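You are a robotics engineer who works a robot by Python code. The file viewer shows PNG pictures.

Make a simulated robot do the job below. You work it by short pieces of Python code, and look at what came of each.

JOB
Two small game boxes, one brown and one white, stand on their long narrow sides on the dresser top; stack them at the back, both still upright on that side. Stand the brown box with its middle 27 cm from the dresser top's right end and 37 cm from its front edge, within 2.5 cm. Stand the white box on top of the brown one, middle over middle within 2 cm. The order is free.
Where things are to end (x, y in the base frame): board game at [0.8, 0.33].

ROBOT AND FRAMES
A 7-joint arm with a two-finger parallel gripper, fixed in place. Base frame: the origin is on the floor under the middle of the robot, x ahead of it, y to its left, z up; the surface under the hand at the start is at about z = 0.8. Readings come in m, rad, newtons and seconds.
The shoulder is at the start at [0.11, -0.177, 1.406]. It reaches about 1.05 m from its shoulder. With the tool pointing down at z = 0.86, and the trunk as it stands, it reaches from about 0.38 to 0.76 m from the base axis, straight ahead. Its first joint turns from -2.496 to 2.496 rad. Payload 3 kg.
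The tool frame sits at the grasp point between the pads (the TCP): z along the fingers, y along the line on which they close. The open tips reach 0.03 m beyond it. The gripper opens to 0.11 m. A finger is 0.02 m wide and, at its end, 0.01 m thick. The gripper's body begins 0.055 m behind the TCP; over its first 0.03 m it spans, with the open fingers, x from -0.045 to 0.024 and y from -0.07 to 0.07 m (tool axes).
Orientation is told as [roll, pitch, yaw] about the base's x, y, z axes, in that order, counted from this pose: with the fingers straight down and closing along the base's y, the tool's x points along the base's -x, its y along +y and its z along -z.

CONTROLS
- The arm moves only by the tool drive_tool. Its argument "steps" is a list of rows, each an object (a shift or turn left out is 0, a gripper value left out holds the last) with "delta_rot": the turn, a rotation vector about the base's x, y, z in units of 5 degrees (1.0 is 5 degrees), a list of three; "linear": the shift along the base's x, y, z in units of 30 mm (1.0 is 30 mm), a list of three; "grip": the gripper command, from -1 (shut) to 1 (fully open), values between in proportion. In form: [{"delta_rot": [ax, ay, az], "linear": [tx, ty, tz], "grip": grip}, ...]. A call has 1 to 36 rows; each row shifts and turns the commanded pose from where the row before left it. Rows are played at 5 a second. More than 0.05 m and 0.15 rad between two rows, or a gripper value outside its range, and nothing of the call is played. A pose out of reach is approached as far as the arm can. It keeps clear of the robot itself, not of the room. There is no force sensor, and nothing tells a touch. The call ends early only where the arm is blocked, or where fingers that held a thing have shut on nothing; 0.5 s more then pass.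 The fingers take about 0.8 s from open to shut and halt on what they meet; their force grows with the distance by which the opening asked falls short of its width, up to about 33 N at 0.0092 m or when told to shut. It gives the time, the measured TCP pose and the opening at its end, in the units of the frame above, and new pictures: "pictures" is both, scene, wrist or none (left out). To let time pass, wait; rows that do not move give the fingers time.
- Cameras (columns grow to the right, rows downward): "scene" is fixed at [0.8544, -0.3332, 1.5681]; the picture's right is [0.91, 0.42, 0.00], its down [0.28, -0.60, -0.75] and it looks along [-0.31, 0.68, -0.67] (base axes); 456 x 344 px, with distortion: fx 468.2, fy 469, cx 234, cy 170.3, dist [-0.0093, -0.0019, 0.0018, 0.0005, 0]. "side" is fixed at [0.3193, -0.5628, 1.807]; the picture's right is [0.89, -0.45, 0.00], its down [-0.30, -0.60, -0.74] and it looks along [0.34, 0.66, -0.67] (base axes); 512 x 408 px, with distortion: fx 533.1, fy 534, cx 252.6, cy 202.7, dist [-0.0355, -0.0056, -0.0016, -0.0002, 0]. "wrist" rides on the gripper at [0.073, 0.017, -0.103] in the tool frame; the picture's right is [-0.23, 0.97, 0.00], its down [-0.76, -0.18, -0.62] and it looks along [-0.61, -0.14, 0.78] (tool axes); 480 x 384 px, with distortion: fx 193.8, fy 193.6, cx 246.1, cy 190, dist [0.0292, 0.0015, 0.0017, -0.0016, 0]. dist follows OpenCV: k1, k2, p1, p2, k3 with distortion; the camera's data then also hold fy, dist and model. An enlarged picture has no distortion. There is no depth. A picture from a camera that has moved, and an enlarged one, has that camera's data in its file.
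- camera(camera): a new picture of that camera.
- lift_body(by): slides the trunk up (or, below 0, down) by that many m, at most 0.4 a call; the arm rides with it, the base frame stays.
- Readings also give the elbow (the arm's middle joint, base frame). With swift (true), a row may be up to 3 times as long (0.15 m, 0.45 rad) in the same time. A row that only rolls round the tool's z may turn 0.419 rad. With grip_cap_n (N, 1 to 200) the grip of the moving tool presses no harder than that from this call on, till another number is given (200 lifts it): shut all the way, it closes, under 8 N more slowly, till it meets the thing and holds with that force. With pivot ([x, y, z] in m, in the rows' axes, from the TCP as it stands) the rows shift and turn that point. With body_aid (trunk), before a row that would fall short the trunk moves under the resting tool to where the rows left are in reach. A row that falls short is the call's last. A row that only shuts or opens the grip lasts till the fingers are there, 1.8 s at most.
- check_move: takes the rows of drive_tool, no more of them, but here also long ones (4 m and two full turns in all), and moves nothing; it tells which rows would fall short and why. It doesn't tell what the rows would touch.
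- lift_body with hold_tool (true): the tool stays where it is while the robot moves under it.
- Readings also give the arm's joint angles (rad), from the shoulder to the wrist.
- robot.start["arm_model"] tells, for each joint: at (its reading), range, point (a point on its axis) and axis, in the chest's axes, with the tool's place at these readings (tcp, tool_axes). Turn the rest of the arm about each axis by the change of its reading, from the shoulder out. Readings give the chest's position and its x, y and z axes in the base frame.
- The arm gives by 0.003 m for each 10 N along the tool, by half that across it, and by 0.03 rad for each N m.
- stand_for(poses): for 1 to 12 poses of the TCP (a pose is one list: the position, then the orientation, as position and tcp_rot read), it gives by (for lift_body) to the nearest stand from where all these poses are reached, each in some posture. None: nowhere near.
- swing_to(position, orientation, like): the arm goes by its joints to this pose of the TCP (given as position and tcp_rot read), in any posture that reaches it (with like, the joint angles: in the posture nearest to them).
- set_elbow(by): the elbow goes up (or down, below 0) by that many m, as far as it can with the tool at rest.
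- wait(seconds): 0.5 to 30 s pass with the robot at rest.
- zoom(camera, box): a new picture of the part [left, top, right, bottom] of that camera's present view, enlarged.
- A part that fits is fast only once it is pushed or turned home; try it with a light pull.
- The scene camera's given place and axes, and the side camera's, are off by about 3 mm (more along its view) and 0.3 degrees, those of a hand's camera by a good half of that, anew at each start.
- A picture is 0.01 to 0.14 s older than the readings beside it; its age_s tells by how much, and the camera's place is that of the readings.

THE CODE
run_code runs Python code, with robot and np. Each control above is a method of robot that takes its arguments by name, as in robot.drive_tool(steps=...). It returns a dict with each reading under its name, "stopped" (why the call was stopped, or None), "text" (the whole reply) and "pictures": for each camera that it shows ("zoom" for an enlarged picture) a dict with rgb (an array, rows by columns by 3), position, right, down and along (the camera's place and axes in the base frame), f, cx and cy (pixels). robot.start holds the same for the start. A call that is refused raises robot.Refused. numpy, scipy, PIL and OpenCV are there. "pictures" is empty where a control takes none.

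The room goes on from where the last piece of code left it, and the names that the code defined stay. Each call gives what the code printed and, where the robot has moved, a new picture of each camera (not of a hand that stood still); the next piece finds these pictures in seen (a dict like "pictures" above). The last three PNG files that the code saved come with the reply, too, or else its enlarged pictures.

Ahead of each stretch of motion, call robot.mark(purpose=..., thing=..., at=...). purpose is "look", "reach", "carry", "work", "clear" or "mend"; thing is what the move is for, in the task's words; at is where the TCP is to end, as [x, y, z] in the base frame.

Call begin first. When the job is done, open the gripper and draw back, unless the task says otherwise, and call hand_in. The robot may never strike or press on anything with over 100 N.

Request:
begin()

```text
The code runs in /workdir/runs/start0.
t: 0.0
position: [0.5672, 0.2882, 1.1698]
tcp_rot: [0.0, 0.001, 0.0]
gripper_width: 0.11
joint angles: [-0.234, 0.632, -0.356, 0.059, 0.237, -0.681, 1.031]
elbow: [0.4556, 0.1005, 1.3758]
trunk travel left (down, up): [-0.713, 0.177]
chest position: [0.0032, -0.0006, 1.3199]
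chest axes: [[1.0, 0.0004, -0.0019], [-0.0004, 1.0, -0.0001], [0.0019, 0.0001, 1.0]]
at 0 s; pictures: scene, wrist, side
```

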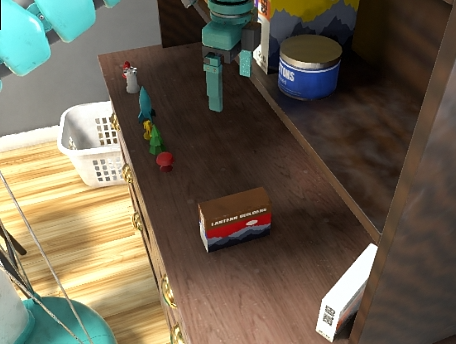

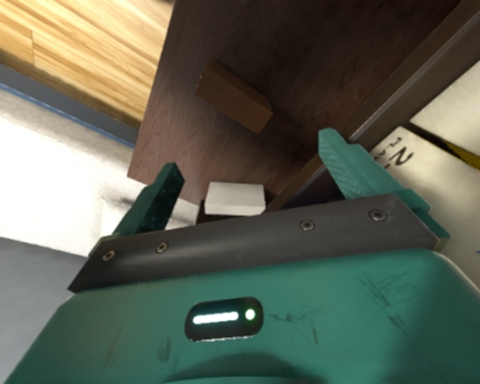

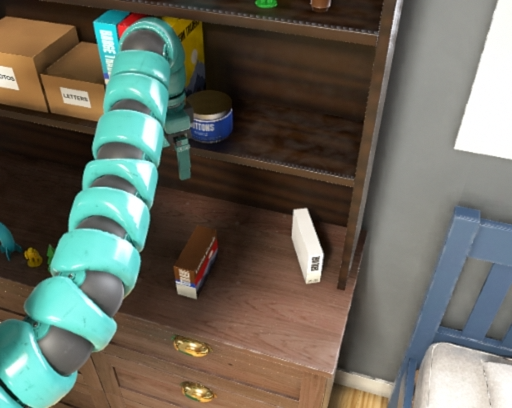

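```python
from PIL import Image
import cv2, json
S=robot.start
print(S.keys())
for k,v in S.items():
    if k not in('pictures',): print(k,v)
for k,p in S['pictures'].items():
    print(k,{a:b for a,b in p.items() if a!='rgb'})
for k in ['scene','side','wrist']:
    im=Image.fromarray(S['pictures'][k]['rgb']); im.resize((im.width*3,im.height*3),Image.LANCZOS).save(f'{k}0.png')
```

```text
dict_keys(['stopped', 'text', 't', 'position', 'tcp_rot', 'gripper_width', 'joint angles', 'elbow', 'trunk travel left (down, up)', 'chest position', 'chest axes', 'pictures', 'arm_model'])
stopped None
text t: 0.0
position: [0.5672, 0.2882, 1.1698]
tcp_rot: [0.0, 0.001, 0.0]
gripper_width: 0.11
joint angles: [-0.234, 0.632, -0.356, 0.059, 0.237, -0.681, 1.031]
elbow: [0.4556, 0.1005, 1.3758]
trunk travel left (down, up): [-0.713, 0.177]
chest position: [0.0032, -0.0006, 1.3199]
chest axes: [[1.0, 0.0004, -0.0019], [-0.0004, 1.0, -0.0001], [0.0019, 0.0001, 1.0]]
t 0.0
position [0.5672, 0.2882, 1.1698]
tcp_rot [0.0, 0.001, 0.0]
gripper_width 0.11
joint angles [-0.234, 0.632, -0.356, 0.059, 0.237, -0.681, 1.031]
elbow [0.4556, 0.1005, 1.3758]
trunk travel left (down, up) [-0.713, 0.177]
chest position [0.0032, -0.0006, 1.3199]
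chest axes [[1.0, 0.0004, -0.0019], [-0.0004, 1.0, -0.0001], [0.0019, 0.0001, 1.0]]
arm_model {'at': [-0.23335, 0.63251, -0.35675, 0.05882, 0.23771, -0.68155, 1.03132], 'range': [[-2.46091, 2.46091], [-0.41888, 0.64577], [-0.62832, 0.62832], [-0.29671, 0.64577], [-2.86234, 2.86234], [-0.68068, 0.68068], [-3.00197, 3.00197]], 'point': [[0.1073, -0.1773, 0.0853], [0.2055, -0.154, -0.0717], [0.3165, -0.1042, -0.031], [0.4505, 0.1019, 0.0539], [0.4802, 0.1515, 0.0837], [0.5613, 0.2865, 0.0469], [0.5615, 0.2865, -0.0131]], 'axis': [[0.0019, 0.0001, -1.0], [0.6936, -2.9187, 0.0011], [0.6279, 0.1485, -1.8931], [3.1098, -2.3695, 0.8456], [0.4567, 0.7628, 0.4578], [2.5722, -1.5439, 0.0064], [0.0028, 0.0005, -1.0]], 'slides': [False, False, False, False, False, False, False], 'tcp': [0.5618, 0.2866, -0.1481], 'tool_axes': [[-1.0, 0.0011, -0.0028], [0.0011, 1.0, 0.0005], [0.0028, 0.0005, -1.0]]}
scene {'position': array([ 0.8544, -0.3332,  1.5681]), 'right': array([0.9091, 0.4167, 0.    ]), 'down': array([ 0.2771, -0.6046, -0.7468]), 'along': array([-0.3112,  0.6788, -0.6651]), 'f': 468.2, 'cx': 234.0, 'cy': 170.3, 'fy': 469.0, 'dist': array([-0.0093, -0.0019,  0.0018,  0.0005,  0.    ]), 'model': 'radial', 'age_s': 0.102}
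wrist {'position': array([0.4936, 0.3032, 1.2746]), 'right': array([ 2.265e-01,  9.740e-01, -1.000e-04]), 'down': array([ 0.7624, -0.1773,  0.6223]), 'along': array([ 0.6061, -0.1411, -0.7828]), 'f': 193.8, 'cx': 246.1, 'cy': 190.0, 'fy': 193.6, 'dist': array([ 0.0292,  0.0015,  0.0017, -0.0016,  0.    ]), 'model': 'radial', 'age_s': 0.038}
side {'position': array([ 0.3193, -0.5628,  1.807 ]), 'right': array([ 0.8924, -0.4513,  0.    ]), 'down': array([-0.3021, -0.5972, -0.743 ]), 'along': array([ 0.3354,  0.663 , -0.6693]), 'f': 533.1, 'cx': 252.6, 'cy': 202.7, 'fy': 534.0, 'dist': array([-0.0355, -0.0056, -0.0016, -0.0002,  0.    ]), 'model': 'radial', 'age_s': 0.082}
at 0 s; pictures: scene0.png, side0.png, wrist0.png
```

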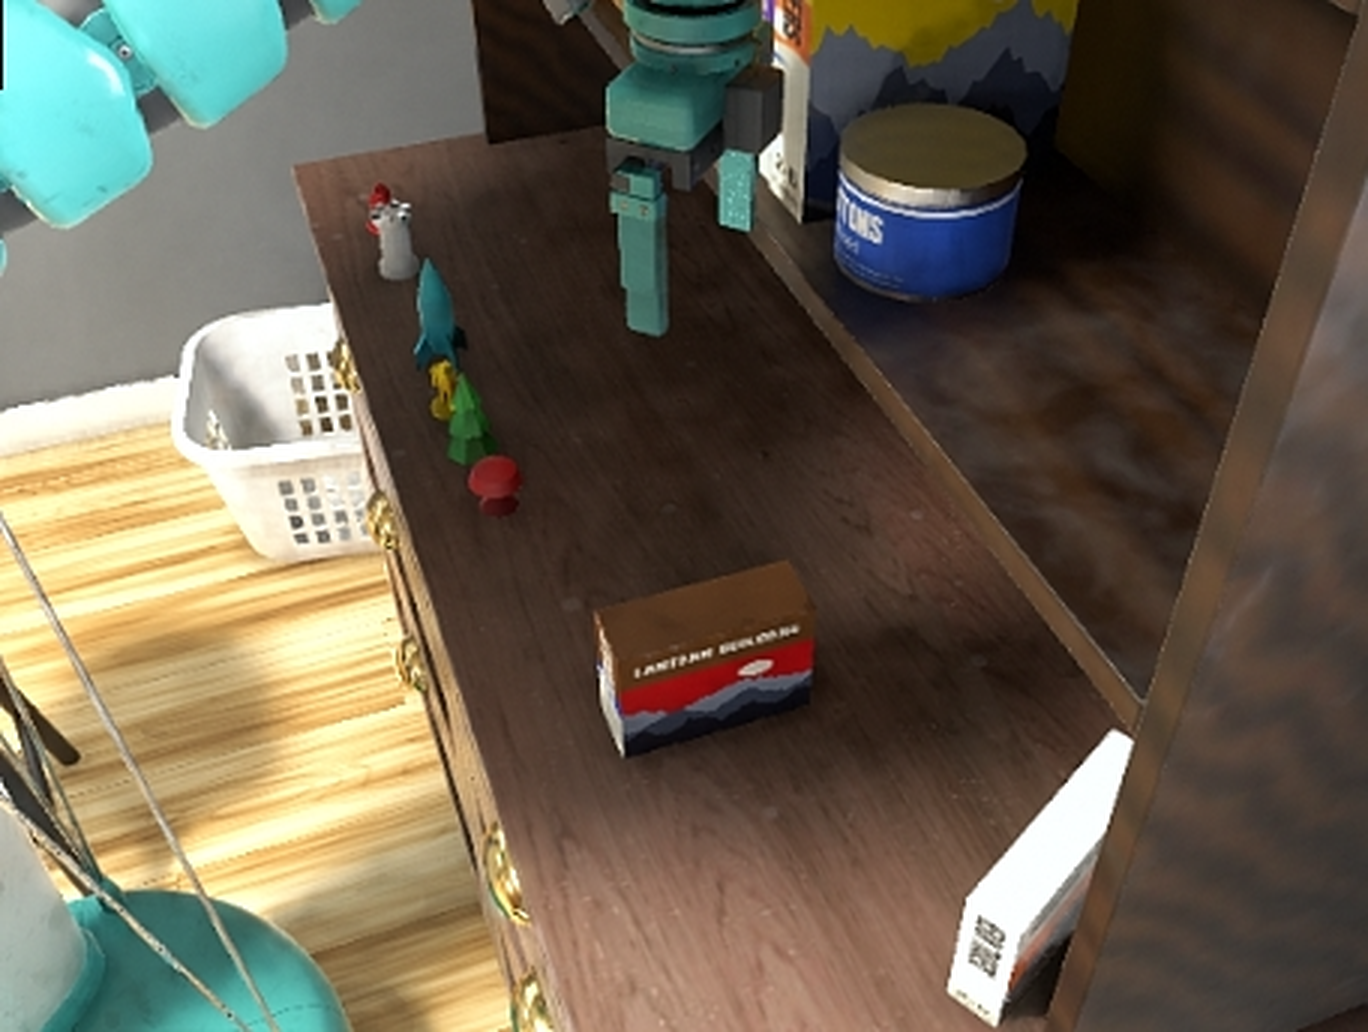

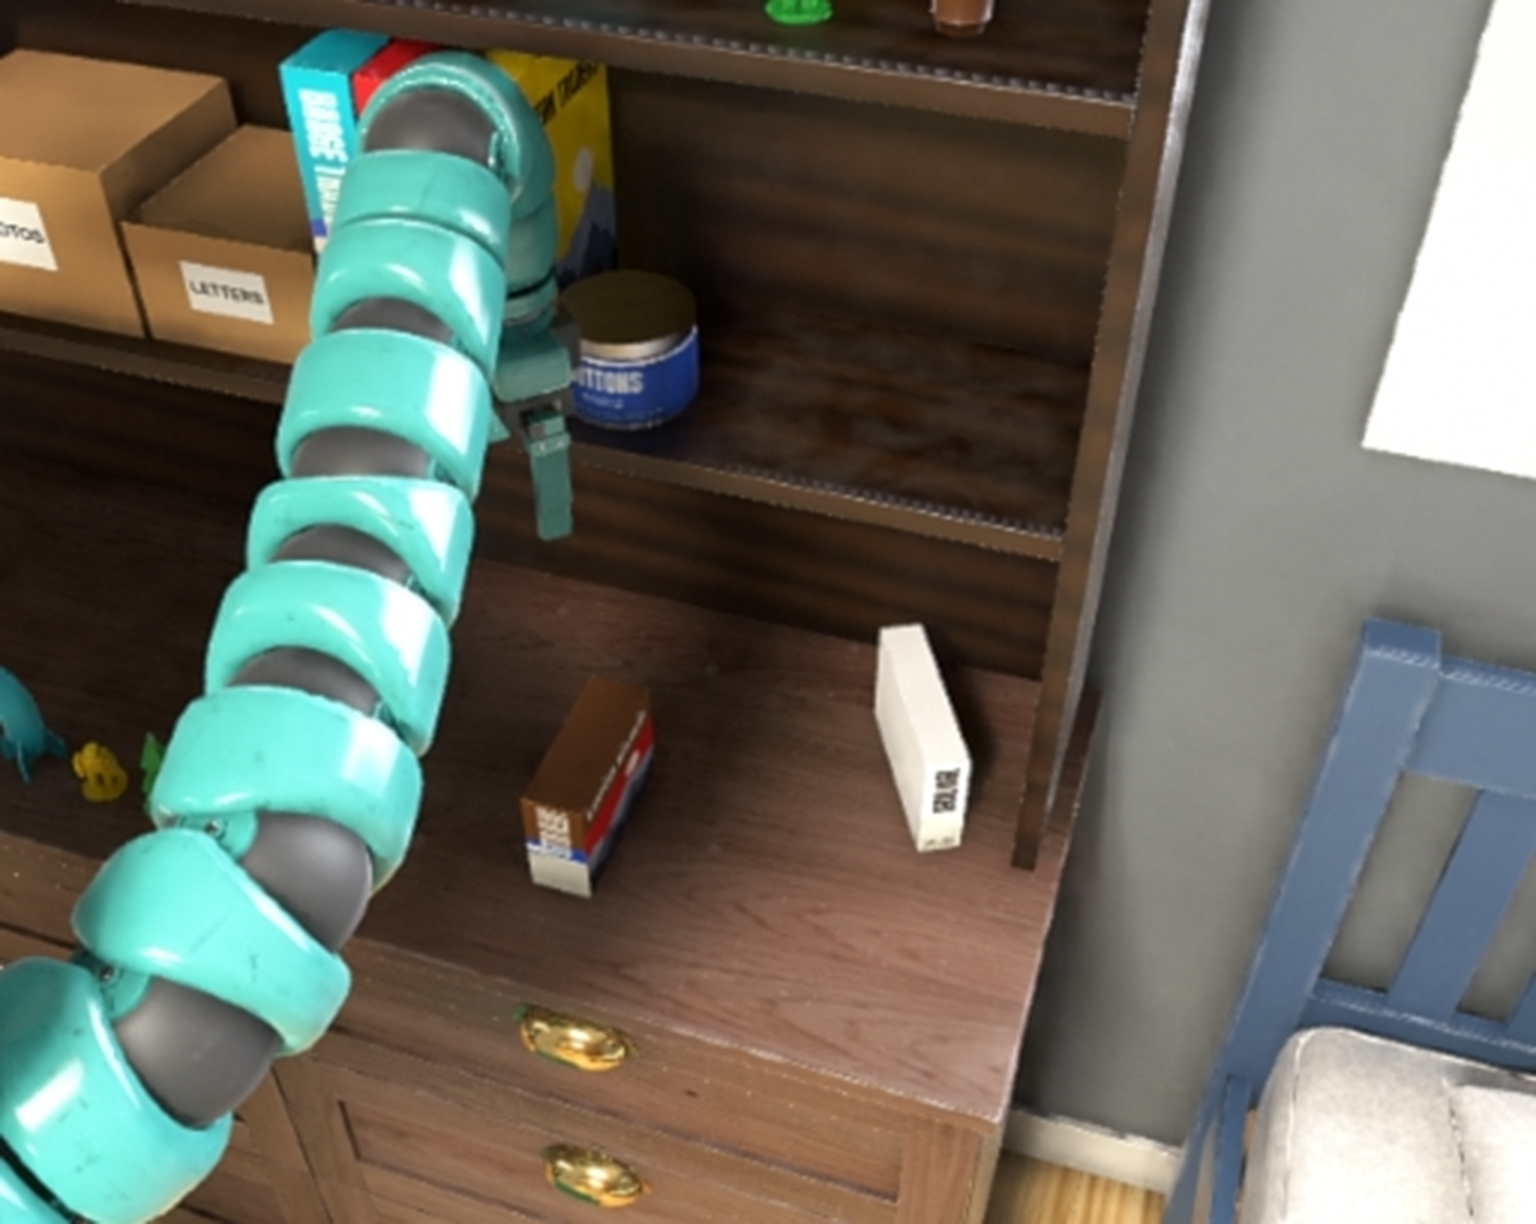

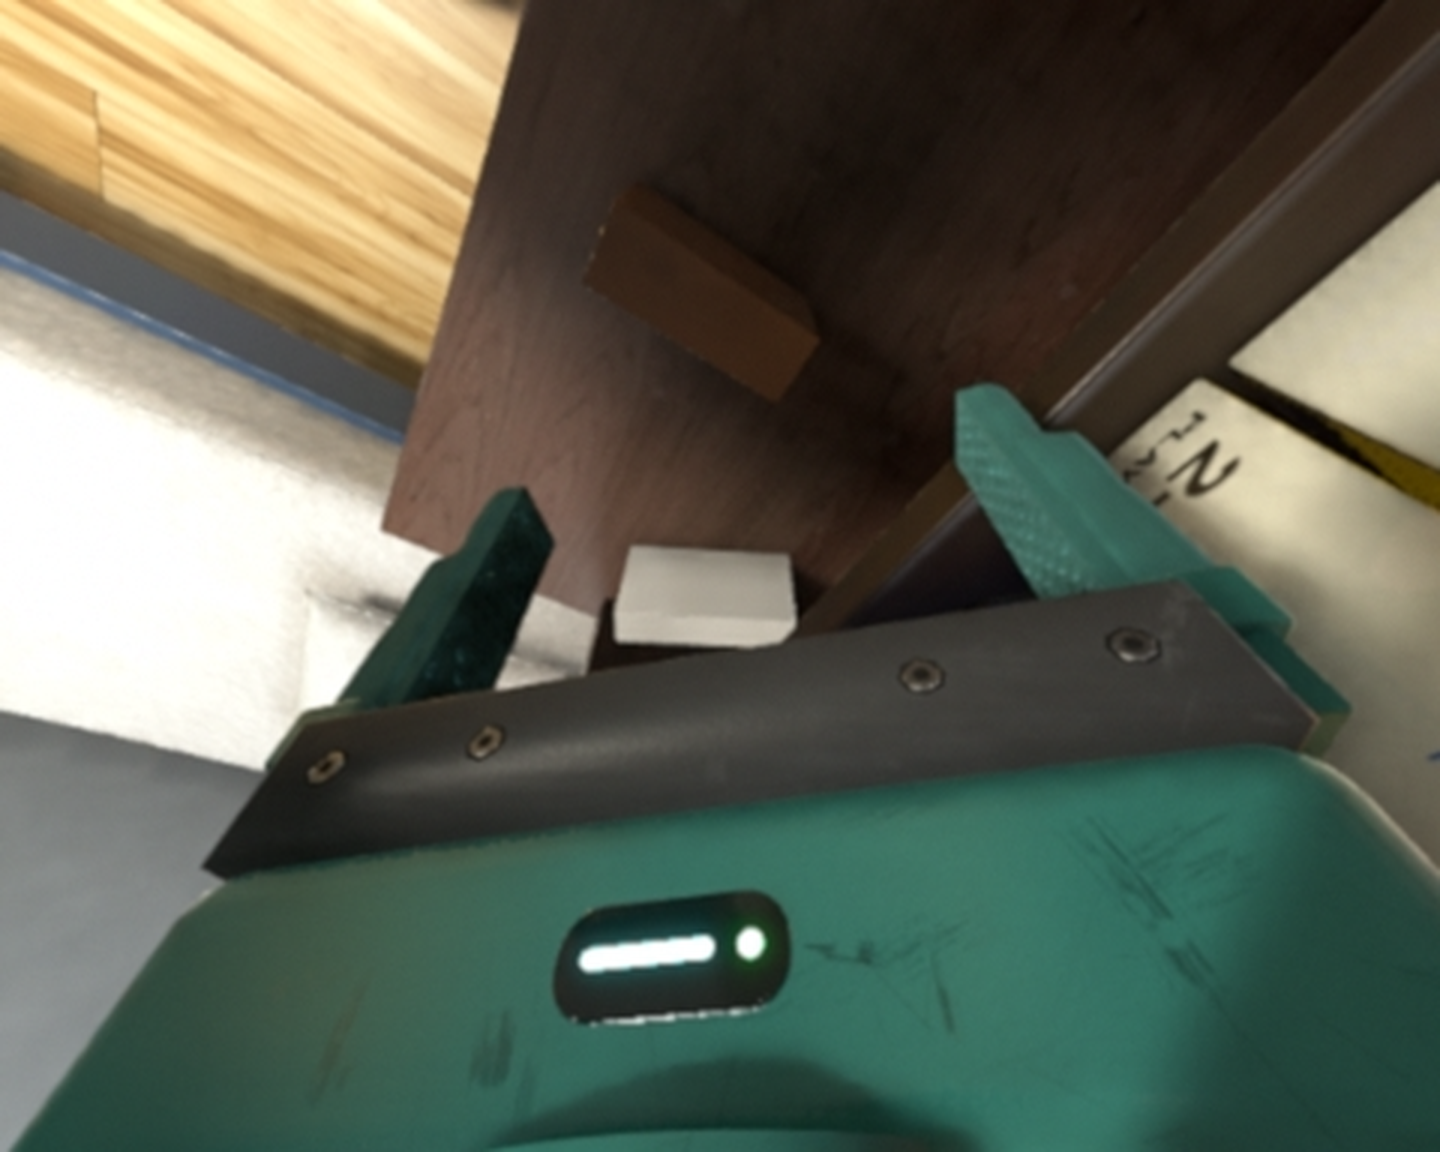

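```python
Z={}
def zoom(name,cam,box):
    r=robot.zoom(camera=cam,box=box); p=r['pictures']['zoom']; Z[name]=p
    print(name,p['rgb'].shape,{a:b for a,b in p.items() if a!='rgb'})
    return p
def save(p,name,s=2,gamma=1.0):
    a=p['rgb'].astype(float)/255
    a=(a**gamma*255).astype(np.uint8)
    im=Image.fromarray(a); im.resize((int(im.width*s),int(im.height*s)),Image.BICUBIC).save(name+'.png')
zoom('b_scene','scene',[185,175,285,260]); save(Z['b_scene'],'b_scene',2,0.7)
zoom('b_side','side',[150,215,245,305]); save(Z['b_side'],'b_side',2,0.7)
zoom('b_wrist','wrist',[180,50,290,145]); save(Z['b_wrist'],'b_wrist',2,0.6)
```

```text
b_scene (347, 456, 3) {'position': array([ 0.8544, -0.3332,  1.5681]), 'right': array([0.9091, 0.4167, 0.    ]), 'down': array([ 0.2771, -0.6046, -0.7468]), 'along': array([-0.3112,  0.6788, -0.6651]), 'f': 1916.1, 'cx': 223.8, 'cy': -19.4, 'age_s': 0.102}
b_side (410, 512, 3) {'position': array([ 0.3193, -0.5628,  1.807 ]), 'right': array([ 0.8924, -0.4513,  0.    ]), 'down': array([-0.3021, -0.5972, -0.743 ]), 'along': array([ 0.3354,  0.663 , -0.6693]), 'f': 2418.3, 'cx': 506.5, 'cy': -55.7, 'age_s': 0.082}
b_wrist (384, 480, 3) {'position': array([0.4936, 0.3032, 1.2746]), 'right': array([ 2.265e-01,  9.740e-01, -1.000e-04]), 'down': array([ 0.7624, -0.1773,  0.6223]), 'along': array([ 0.6061, -0.1411, -0.7828]), 'f': 794.2, 'cx': 284.6, 'cy': 567.7, 'age_s': 0.038}
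at 0 s; pictures: b_scene.png, b_side.png, b_wrist.png
```

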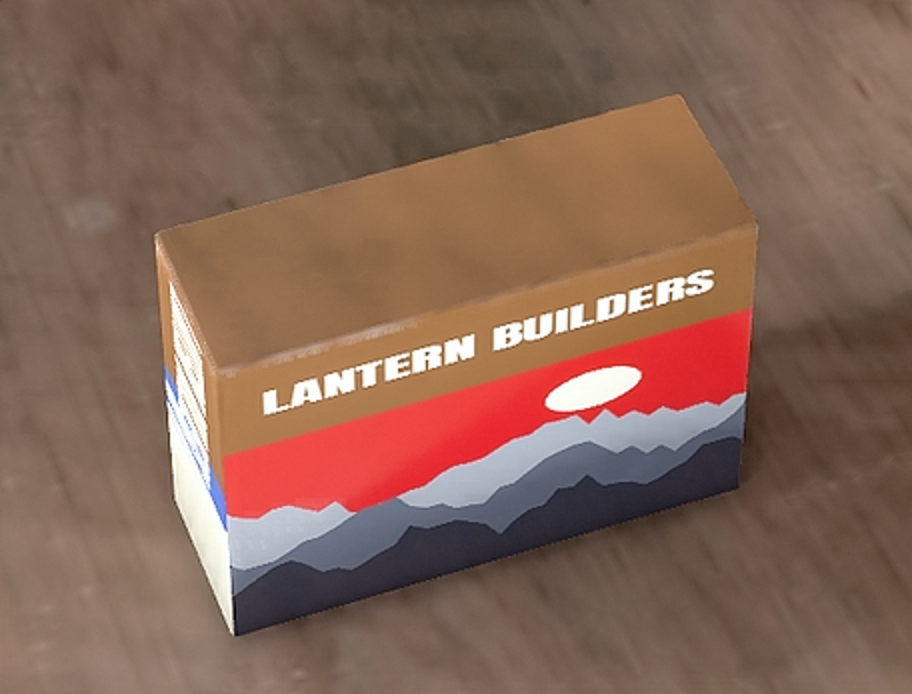

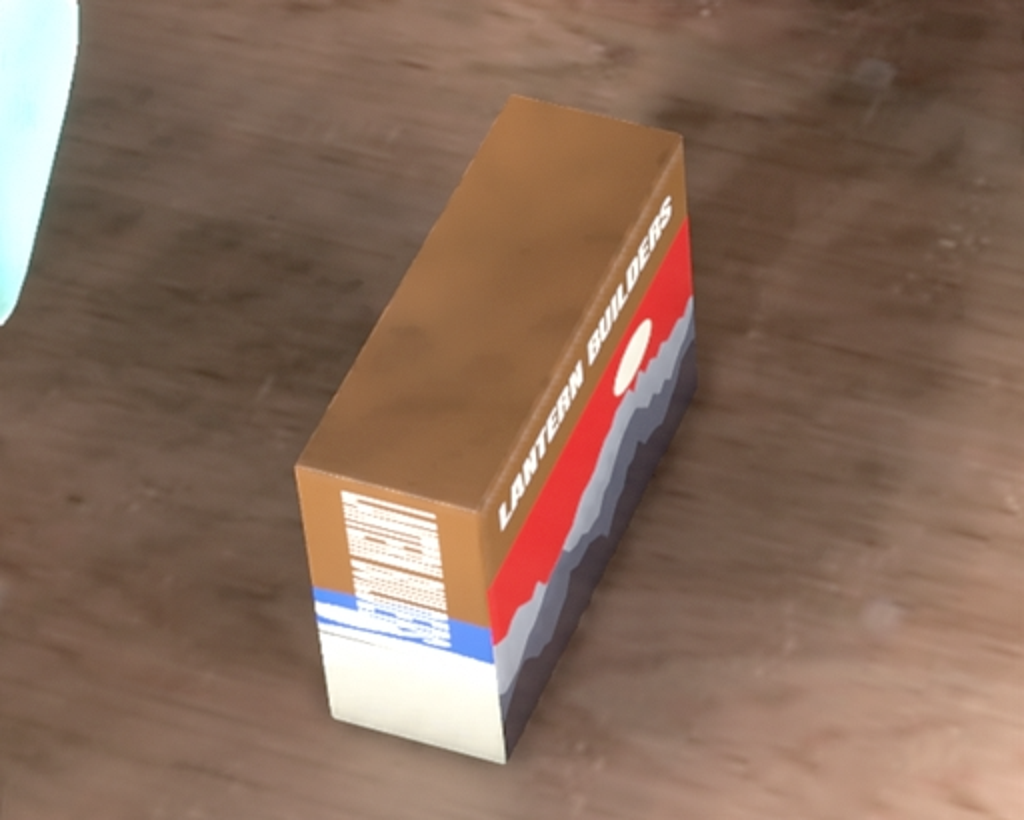

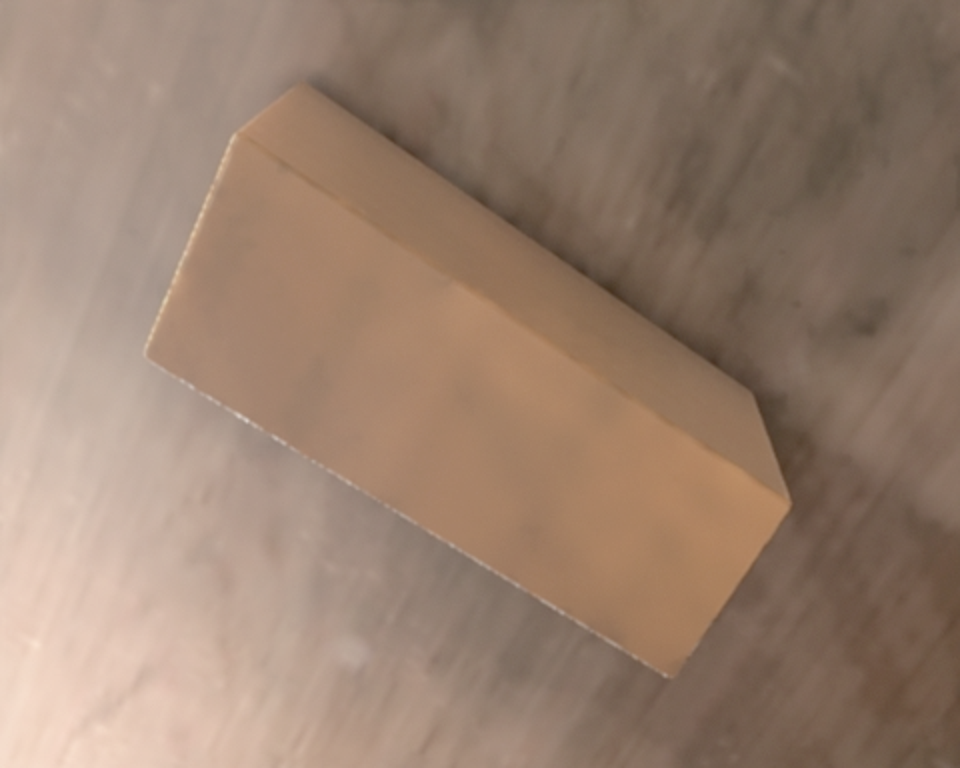

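```python
zoom('w_scene','scene',[295,235,405,344]); save(Z['w_scene'],'w_scene',2,1.0)
zoom('w_side','side',[265,200,365,295]); save(Z['w_side'],'w_side',2,1.0)
zoom('w_wrist','wrist',[185,165,285,235]); save(Z['w_wrist'],'w_wrist',2,0.8)
```

```text
w_scene (347, 456, 3) {'position': array([ 0.8544, -0.3332,  1.5681]), 'right': array([0.9091, 0.4167, 0.    ]), 'down': array([ 0.2771, -0.6046, -0.7468]), 'along': array([-0.3112,  0.6788, -0.6651]), 'f': 1491.8, 'cx': -141.7, 'cy': -205.7, 'age_s': 0.102}
w_side (410, 512, 3) {'position': array([ 0.3193, -0.5628,  1.807 ]), 'right': array([ 0.8924, -0.4513,  0.    ]), 'down': array([-0.3021, -0.5972, -0.743 ]), 'along': array([ 0.3354,  0.663 , -0.6693]), 'f': 2293.4, 'cx': -13.5, 'cy': 11.3, 'age_s': 0.082}
w_wrist (384, 480, 3) {'position': array([0.4936, 0.3032, 1.2746]), 'right': array([ 2.265e-01,  9.740e-01, -1.000e-04]), 'down': array([ 0.7624, -0.1773,  0.6223]), 'along': array([ 0.6061, -0.1411, -0.7828]), 'f': 932.6, 'cx': 292.8, 'cy': 144.1, 'age_s': 0.038}
at 0 s; pictures: w_scene.png, w_side.png, w_wrist.png
```

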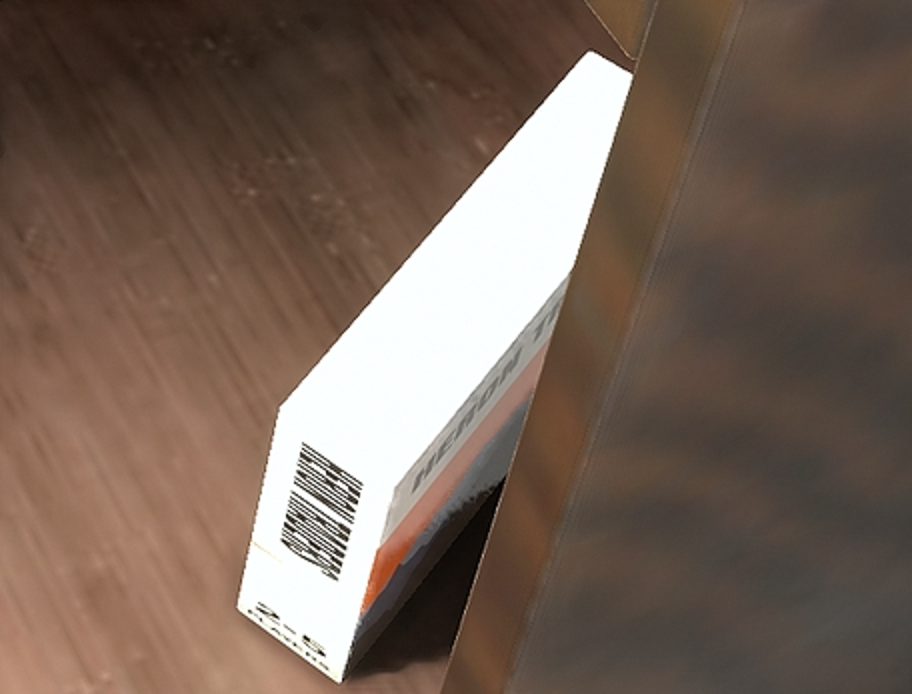

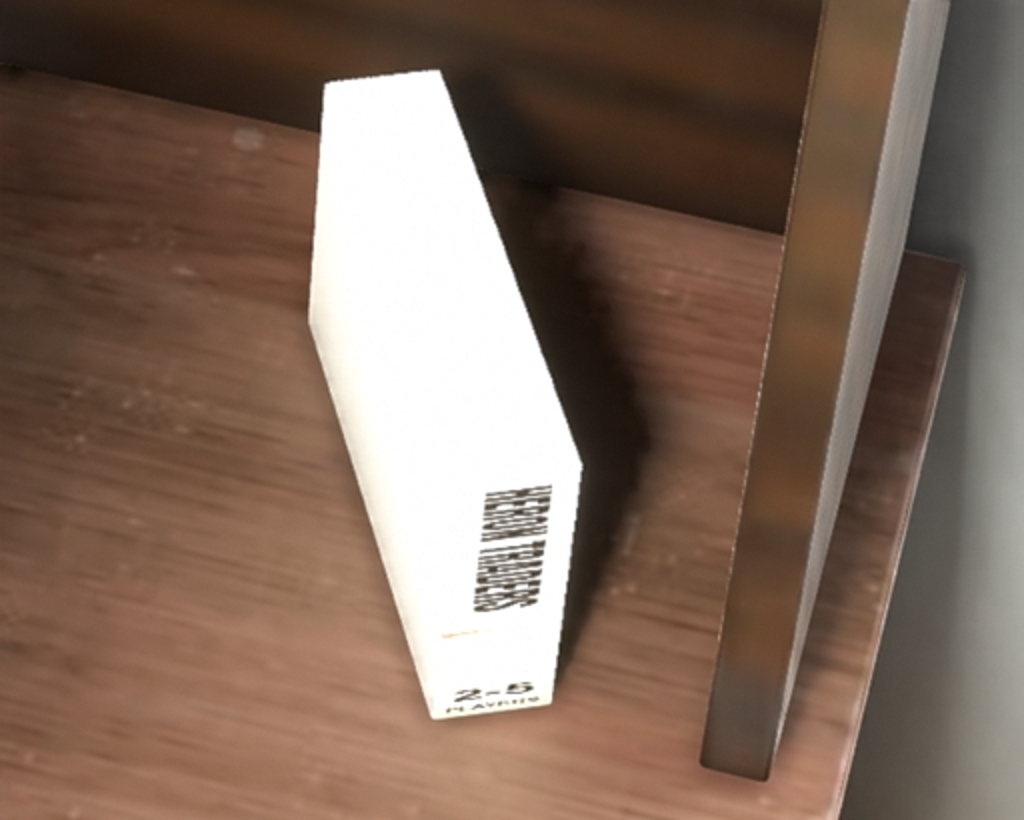

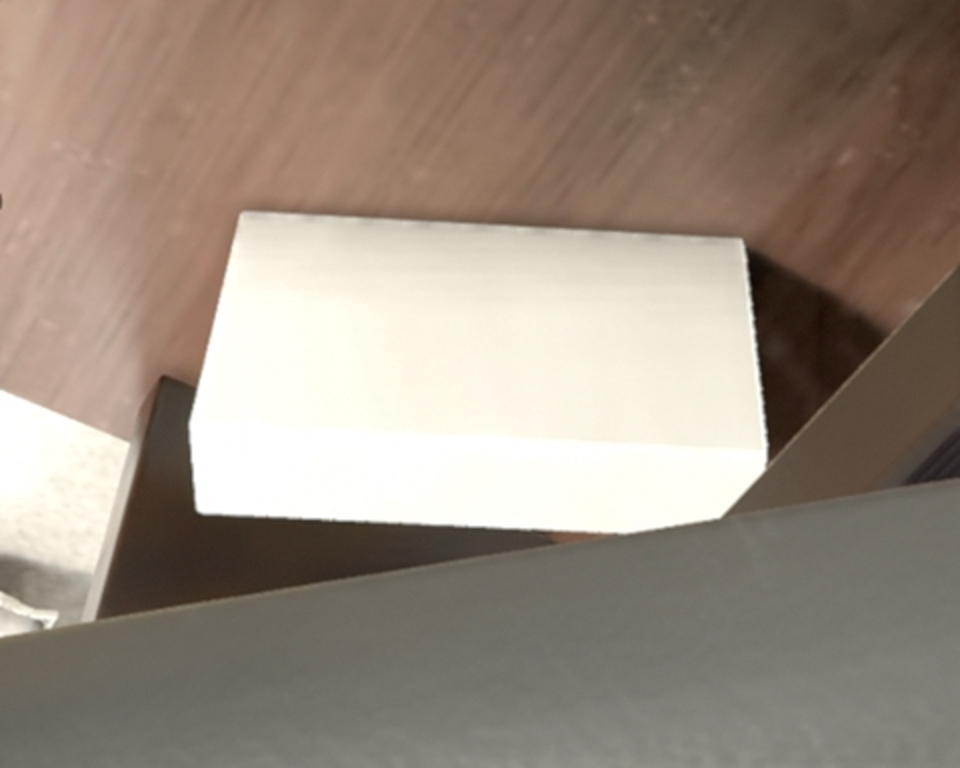

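```python
from scipy.optimize import least_squares
from scipy.spatial.transform import Rotation as Rot
np.set_printoptions(precision=4,suppress=True)
def ray(p,u,v):
    fy=p.get('fy',p['f'])
    if 'dist' in p and p['dist'] is not None:
        K=np.array([[p['f'],0,p['cx']],[0,fy,p['cy']],[0,0,1]])
        x,y=cv2.undistortPoints(np.array([[[u,v]]],float),K,np.array(p['dist']))[0,0]
    else:
        x=(u-p['cx'])/p['f']; y=(v-p['cy'])/fy
    d=np.array(p['along'])+x*np.array(p['right'])+y*np.array(p['down'])
    return np.array(p['position'],float),d/np.linalg.norm(d)
def proj(p,X):
    d=np.array(X,float)-p['position']
    z=d@p['along']; x=d@p['right']/z; y=d@p['down']/z
    if 'dist' in p and p['dist'] is not None:
        k1,k2,p1,p2,k3=p['dist']; r2=x*x+y*y; k=1+k1*r2+k2*r2*r2+k3*r2**3
        x,y=x*k+2*p1*x*y+p2*(r2+2*x*x), y*k+p1*(r2+2*y*y)+2*p2*x*y
    return np.array([p['f']*x+p['cx'],p.get('fy',p['f'])*y+p['cy']]).T
def R2(name,u,v,s=2): return ray(Z[name],(u+0.5)/s-0.5,(v+0.5)/s-0.5)
def tri(rays):
    A=np.zeros((3,3));b=np.zeros(3)
    for o,d in rays:
        M=np.eye(3)-np.outer(d,d);A+=M;b+=M@o
    X=np.linalg.solve(A,b)
    return X,[round(float(np.linalg.norm(np.cross(X-o,d))),4) for o,d in rays]
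def onz(r,z): o,d=r; return o+d*(z-o[2])/d[2]
print('brown')
print('top front-left',tri([R2('b_scene',156,234),R2('b_side',295,466),R2('b_wrist',234,135)]))
print('top front-right',tri([R2('b_scene',217,373),R2('b_side',481,512),R2('b_wrist',145,355)]))
print('top back-left',tri([R2('b_scene',681,94),R2('b_side',513,95),R2('b_wrist',792,503)]))
print('top back-right',tri([R2('b_scene',757,224),R2('b_side',683,135),R2('b_wrist',672,680)]))
print('bot front-left',tri([R2('b_scene',175,500),R2('b_side',332,716),R2('b_wrist',303,82)]))
print('bot front-right',tri([R2('b_scene',234,636),R2('b_side',506,765)]))
print('bot back-right',tri([R2('b_scene',739,488),R2('b_side',697,385)]))
print('white')
print('top front-left',tri([R2('w_scene',280,407),R2('w_wrist',189,422)]))
print('top front-right',tri([R2('w_scene',395,487),R2('w_side',582,463),R2('w_wrist',197,513)]))
print('top back-left',tri([R2('w_scene',590,50),R2('w_side',325,82),R2('w_wrist',767,452)]))
print('bot front-left',tri([R2('w_scene',237,607),R2('w_side',432,718),R2('w_wrist',241,211)]))
print('bot front-right',tri([R2('w_scene',341,683),R2('w_side',550,704)]))
print('bot back-left',tri([R2('w_side',309,322),R2('w_wrist',743,238)]))
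zoom('d_side','side',[250,130,400,400]); save(Z['d_side'],'d_side',2,0.7)
zoom('d_scene','scene',[220,20,456,344]); save(Z['d_scene'],'d_scene',2,0.6)
zoom('d_wrist','wrist',[110,0,480,230]); save(Z['d_wrist'],'d_wrist',2,0.6)
```

```text
brown
top front-left (array([0.5188, 0.2279, 0.8992]), [0.0012, 0.0013, 0.0004])
top front-right (array([0.5534, 0.1941, 0.8986]), [0.0015, 0.0021, 0.001])
top back-left (array([0.6166, 0.3268, 0.8983]), [0.0018, 0.0024, 0.0011])
top back-right (array([0.6511, 0.2918, 0.8988]), [0.0017, 0.0022, 0.0007])
bot front-left (array([0.5186, 0.2287, 0.7996]), [0.001, 0.0013, 0.0004])
bot front-right (array([0.5534, 0.1931, 0.8013]), [0.002, 0.002])
bot back-right (array([0.6512, 0.2903, 0.8024]), [0.0018, 0.0018])
white
top front-left (array([0.8049, 0.1204, 0.9003]), [0.0008, 0.0008])
top front-right (array([0.8393, 0.1089, 0.8992]), [0.0023, 0.0024, 0.0006])
top back-left (array([0.8534, 0.2707, 0.8986]), [0.0024, 0.0027, 0.0009])
bot front-left (array([0.8064, 0.1189, 0.8004]), [0.0025, 0.0025, 0.0006])
bot front-right (array([0.8389, 0.1079, 0.8018]), [0.0027, 0.0027])
bot back-left (array([0.8564, 0.2706, 0.7949]), [0.0002, 0.0002])
d_side (410, 512, 3) {'position': array([ 0.3193, -0.5628,  1.807 ]), 'right': array([ 0.8924, -0.4513,  0.    ]), 'down': array([-0.3021, -0.5972, -0.743 ]), 'along': array([ 0.3354,  0.663 , -0.6693]), 'f': 803.6, 'cx': 145.7, 'cy': 109.5, 'age_s': 0.082}
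d_scene (347, 456, 3) {'position': array([ 0.8544, -0.3332,  1.5681]), 'right': array([0.9091, 0.4167, 0.    ]), 'down': array([ 0.2771, -0.6046, -0.7468]), 'along': array([-0.3112,  0.6788, -0.6651]), 'f': 500.7, 'cx': 204.3, 'cy': 161.3, 'age_s': 0.102}
d_wrist (384, 480, 3) {'position': array([0.4936, 0.3032, 1.2746]), 'right': array([ 0.2265,  0.974 , -0.0001]), 'down': array([ 0.7624, -0.1773,  0.6223]), 'along': array([ 0.6061, -0.1411, -0.7828]), 'f': 259.3, 'cx': 178.5, 'cy': 252.1, 'age_s': 0.038}
at 0 s; pictures: d_side.png, d_scene.png, d_wrist.png
```

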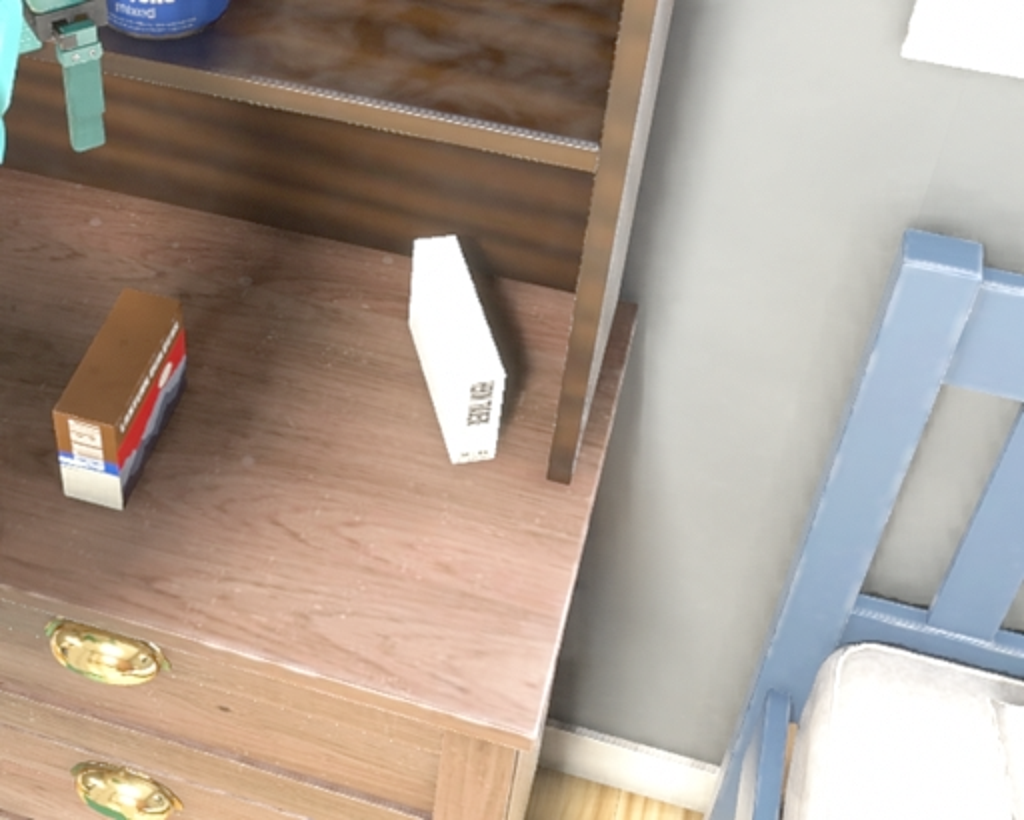

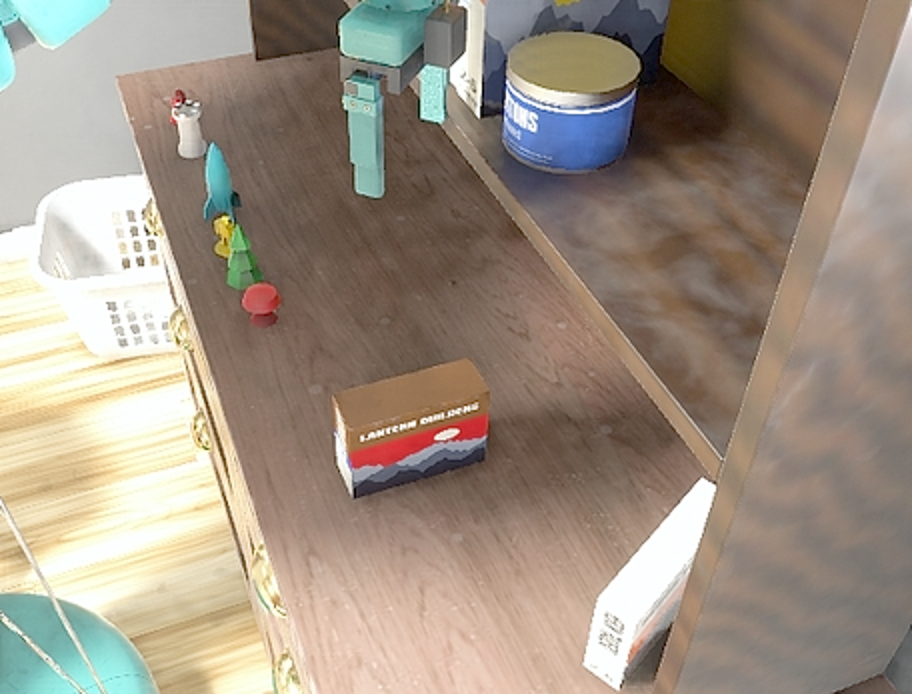

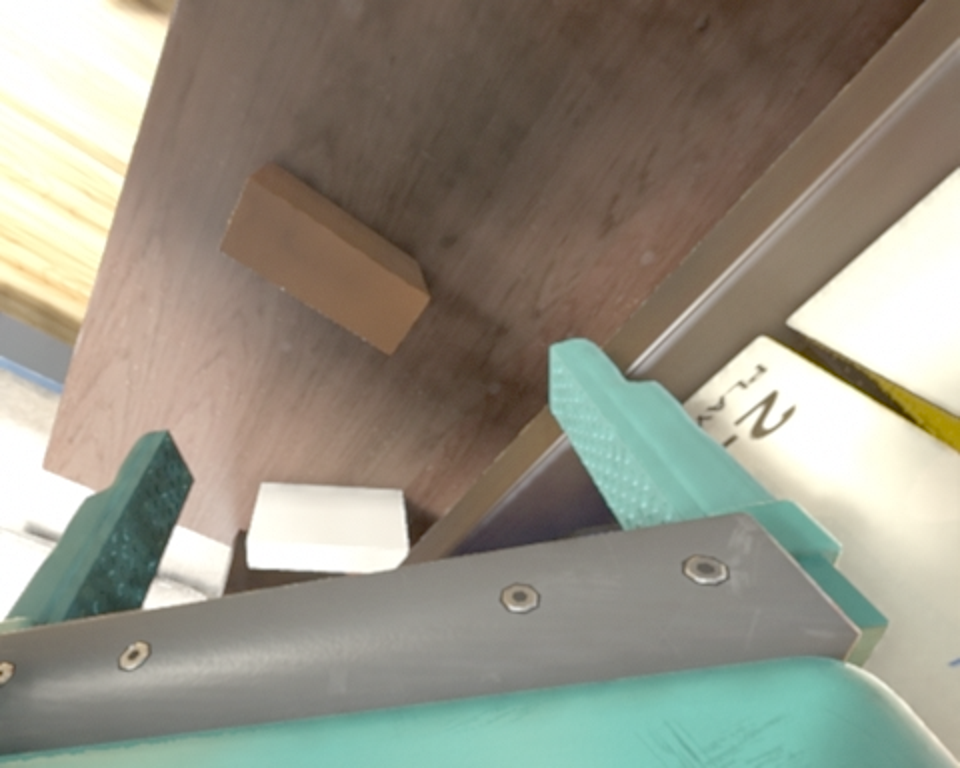

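```python
print('front right corner',tri([R2('d_side',535,740),R2('d_wrist',43,468)]), onz(R2('d_side',535,740),0.8), onz(R2('d_wrist',43,468),0.8))
print('back right',onz(R2('d_side',638,304),0.8),onz(R2('w_side',966,264),0.8))
print('front edge',onz(R2('d_side',0,586),0.8),onz(R2('d_scene',117,76),0.8),onz(R2('d_scene',318,690),0.8),onz(R2('d_wrist',178,0),0.8))
print('back edge',onz(R2('d_side',0,168),0.8),onz(R2('d_side',574,292),0.8))
print('side panel foot',onz(R2('w_side',700,765),0.8),onz(R2('w_side',768,781),0.8),onz(R2('w_wrist',162,376),0.8))
print('left panel foot',onz(R2('d_scene',255,60),0.8))
print('shelf corner top',tri([R2('d_side',598,148),R2('d_scene',722,460)]))
print('shelf corner bot',tri([R2('d_side',595,172),R2('d_scene',716,481)]))
zoom('s_side','side',[320,160,380,205]); save(Z['s_side'],'s_side',2,0.7)
zoom('s_scene','scene',[345,205,405,255]); save(Z['s_scene'],'s_scene',2,0.7)
zoom('g_scene','scene',[150,0,320,130]); save(Z['g_scene'],'g_scene',2,0.7)
```

```text
front right corner (array([ 0.7348, -0.1155,  0.7931]), [0.0003, 0.0003]) [ 0.7316 -0.1187  0.8   ] [ 0.7317 -0.1097  0.8   ]
back right [1.0467 0.1969 0.8   ] [1.0481 0.1963 0.8   ]
front edge [0.4447 0.1681 0.8   ] [-0.1756  0.7953  0.8   ] [0.6152 0.01   0.8   ] [0.4204 0.1987 0.8   ]
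back edge [0.6048 0.6292 0.8   ] [1.0048 0.2351 0.8   ]
side panel foot [0.8651 0.0685 0.8   ] [0.8788 0.0553 0.8   ] [0.8653 0.0697 0.8   ]
left panel foot [-0.0038  0.9339  0.8   ]
shelf corner top (array([0.8603, 0.0672, 1.144 ]), [0.0008, 0.0008])
shelf corner bot (array([0.8607, 0.0675, 1.1245]), [0.0017, 0.0017])
s_side (410, 512, 3) {'position': array([ 0.3193, -0.5628,  1.807 ]), 'right': array([ 0.8924, -0.4513,  0.    ]), 'down': array([-0.3021, -0.5972, -0.743 ]), 'along': array([ 0.3354,  0.663 , -0.6693]), 'f': 4534.3, 'cx': -573.8, 'cy': 376.3, 'age_s': 0.082}
s_scene (347, 456, 3) {'position': array([ 0.8544, -0.3332,  1.5681]), 'right': array([0.9091, 0.4167, 0.    ]), 'down': array([ 0.2771, -0.6046, -0.7468]), 'along': array([-0.3112,  0.6788, -0.6651]), 'f': 3250.8, 'cx': -751.3, 'cy': -239.9, 'age_s': 0.102}
g_scene (347, 456, 3) {'position': array([ 0.8544, -0.3332,  1.5681]), 'right': array([0.9091, 0.4167, 0.    ]), 'down': array([ 0.2771, -0.6046, -0.7468]), 'along': array([-0.3112,  0.6788, -0.6651]), 'f': 1245.3, 'cx': 225.3, 'cy': 453.8, 'age_s': 0.102}
at 0 s; pictures: s_side.png, s_scene.png, g_scene.png
```

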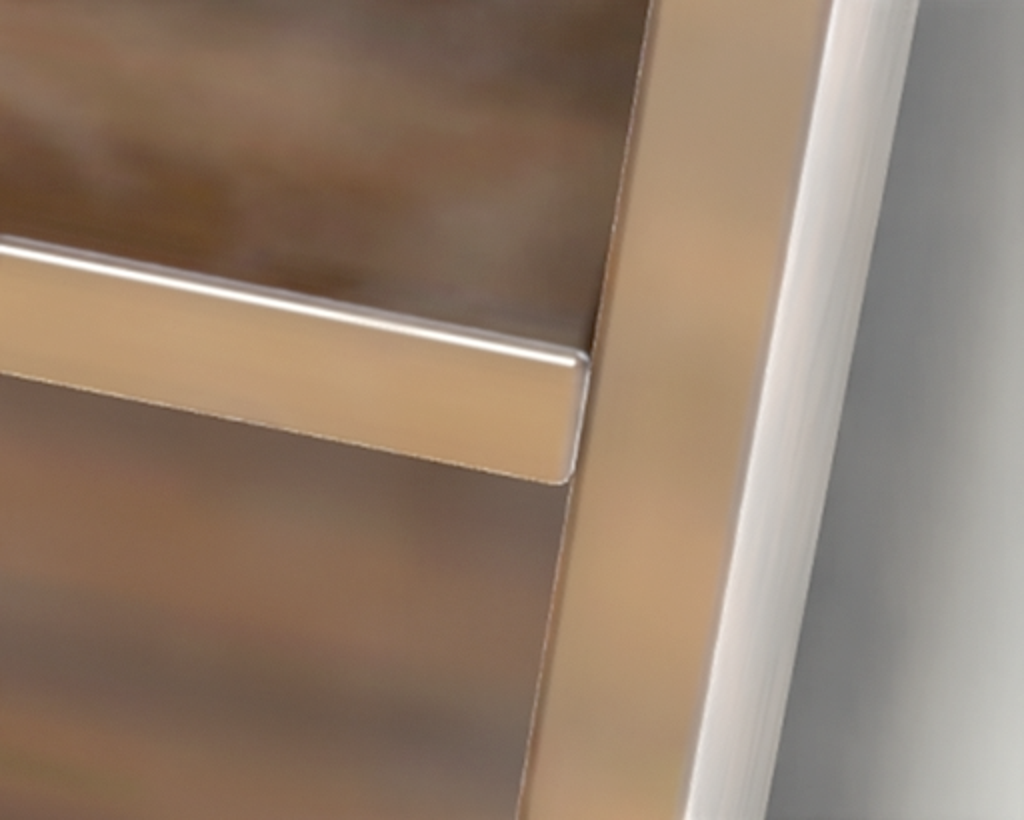

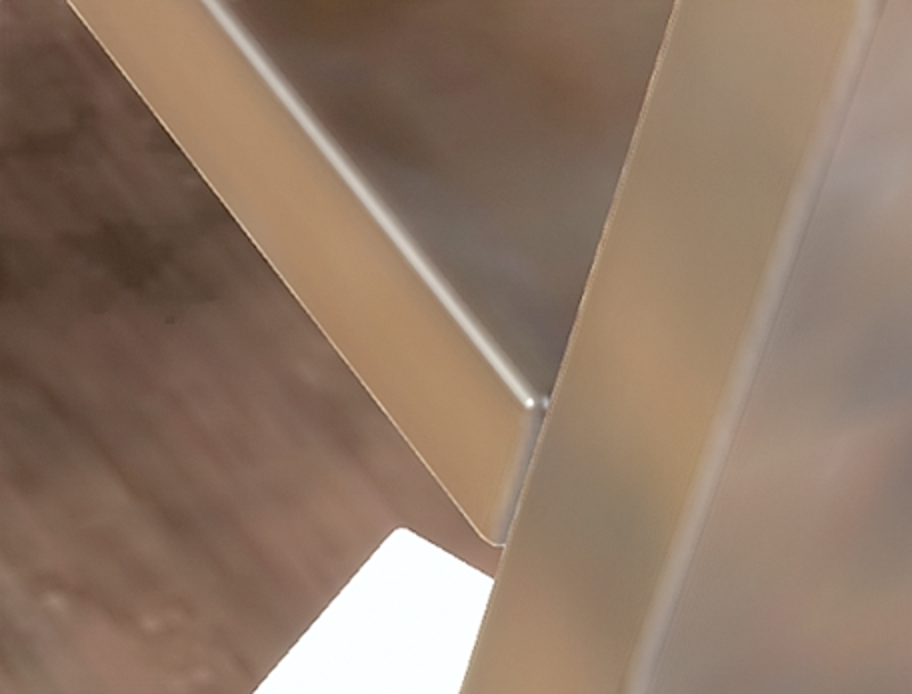

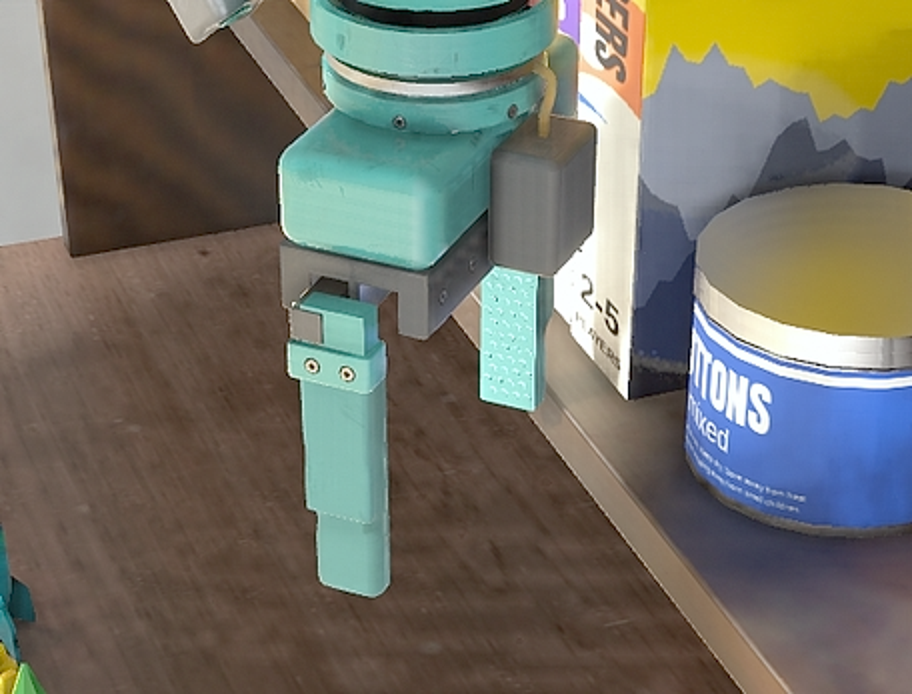

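```python
print('shelf top',tri([R2('s_side',588,354),R2('s_scene',543,402)]))
print('shelf bot',tri([R2('s_side',570,487),R2('s_scene',497,549)]))
zoom('g_side','side',[130,70,230,190]); save(Z['g_side'],'g_side',2,0.7)
zoom('g_scene2','scene',[165,0,285,120]); save(Z['g_scene2'],'g_scene2',3,0.7)
# in tool frame
tcp0=np.array(S['position']); R0=np.array([[-1,0,0],[0,1,0],[0,0,-1.]])
def Rtool(rpy): return Rot.from_euler('xyz',rpy).as_matrix()@R0
W=S['pictures']['wrist']
Rt=Rtool(S['tcp_rot'])
print('cam in tool',Rt.T@(W['position']-tcp0))
for uv in [(205,865),(305,720),(1182,578),(1315,715),(1300,750)]:
    o,d=ray(W,(uv[0]+.5)/3-.5,(uv[1]+.5)/3-.5); o=Rt.T@(o-tcp0); d=Rt.T@d
    print(uv,[o+d*(x-o[0])/d[0] for x in (0.02,0.024)])
for nm,uv in dict(a=(281,305),b=(427,339),c=(427,277),d=(280,245)).items():
    o,d=R2('g_scene',*uv); o=Rt.T@(o-tcp0); d=Rt.T@d
    print(nm,[o+d*(y-o[1])/d[1] for y in (-0.05,-0.055,-0.06,-0.065)])
```

```text
shelf top (array([0.8612, 0.0674, 1.144 ]), [0.0016, 0.0016])
shelf bot (array([0.8613, 0.0671, 1.1245]), [0.0019, 0.0019])
g_side (410, 512, 3) {'position': array([ 0.3193, -0.5628,  1.807 ]), 'right': array([ 0.8924, -0.4513,  0.    ]), 'down': array([-0.3021, -0.5972, -0.743 ]), 'along': array([ 0.3354,  0.663 , -0.6693]), 'f': 1817.5, 'cx': 504.1, 'cy': 452.7, 'age_s': 0.082}
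g_scene2 (347, 456, 3) {'position': array([ 0.8544, -0.3332,  1.5681]), 'right': array([0.9091, 0.4167, 0.    ]), 'down': array([ 0.2771, -0.6046, -0.7468]), 'along': array([-0.3112,  0.6788, -0.6651]), 'f': 1349.1, 'cx': 254.1, 'cy': 491.6, 'age_s': 0.102}
cam in tool [ 0.0737  0.015  -0.1047]
(205, 865) [array([ 0.02  , -0.0603, -0.0716]), array([ 0.024 , -0.0547, -0.0741])]
(305, 720) [array([ 0.02  , -0.0612, -0.0515]), array([ 0.024 , -0.0555, -0.0555])]
(1182, 578) [array([ 0.02  ,  0.0553, -0.0517]), array([ 0.024 ,  0.0523, -0.0557])]
(1315, 715) [array([ 0.02  ,  0.0553, -0.071 ]), array([ 0.024 ,  0.0523, -0.0735])]
(1300, 750) [array([ 0.02  ,  0.052 , -0.0741]), array([ 0.024 ,  0.0492, -0.0764])]
a [array([ 0.0287, -0.05  , -0.051 ]), array([ 0.0259, -0.055 , -0.054 ]), array([ 0.0232, -0.06  , -0.0571]), array([ 0.0204, -0.065 , -0.0601])]
b [array([-0.0177, -0.05  , -0.0508]), array([-0.0201, -0.055 , -0.0538]), array([-0.0224, -0.06  , -0.0569]), array([-0.0248, -0.065 , -0.0599])]
c [array([-0.0178, -0.05  , -0.0699]), array([-0.0202, -0.055 , -0.0728]), array([-0.0225, -0.06  , -0.0757]), array([-0.0249, -0.065 , -0.0785])]
d [array([ 0.0281, -0.05  , -0.0698]), array([ 0.0253, -0.055 , -0.0727]), array([ 0.0225, -0.06  , -0.0756]), array([ 0.0198, -0.065 , -0.0784])]
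at 0 s; pictures: g_side.png, g_scene2.png
```

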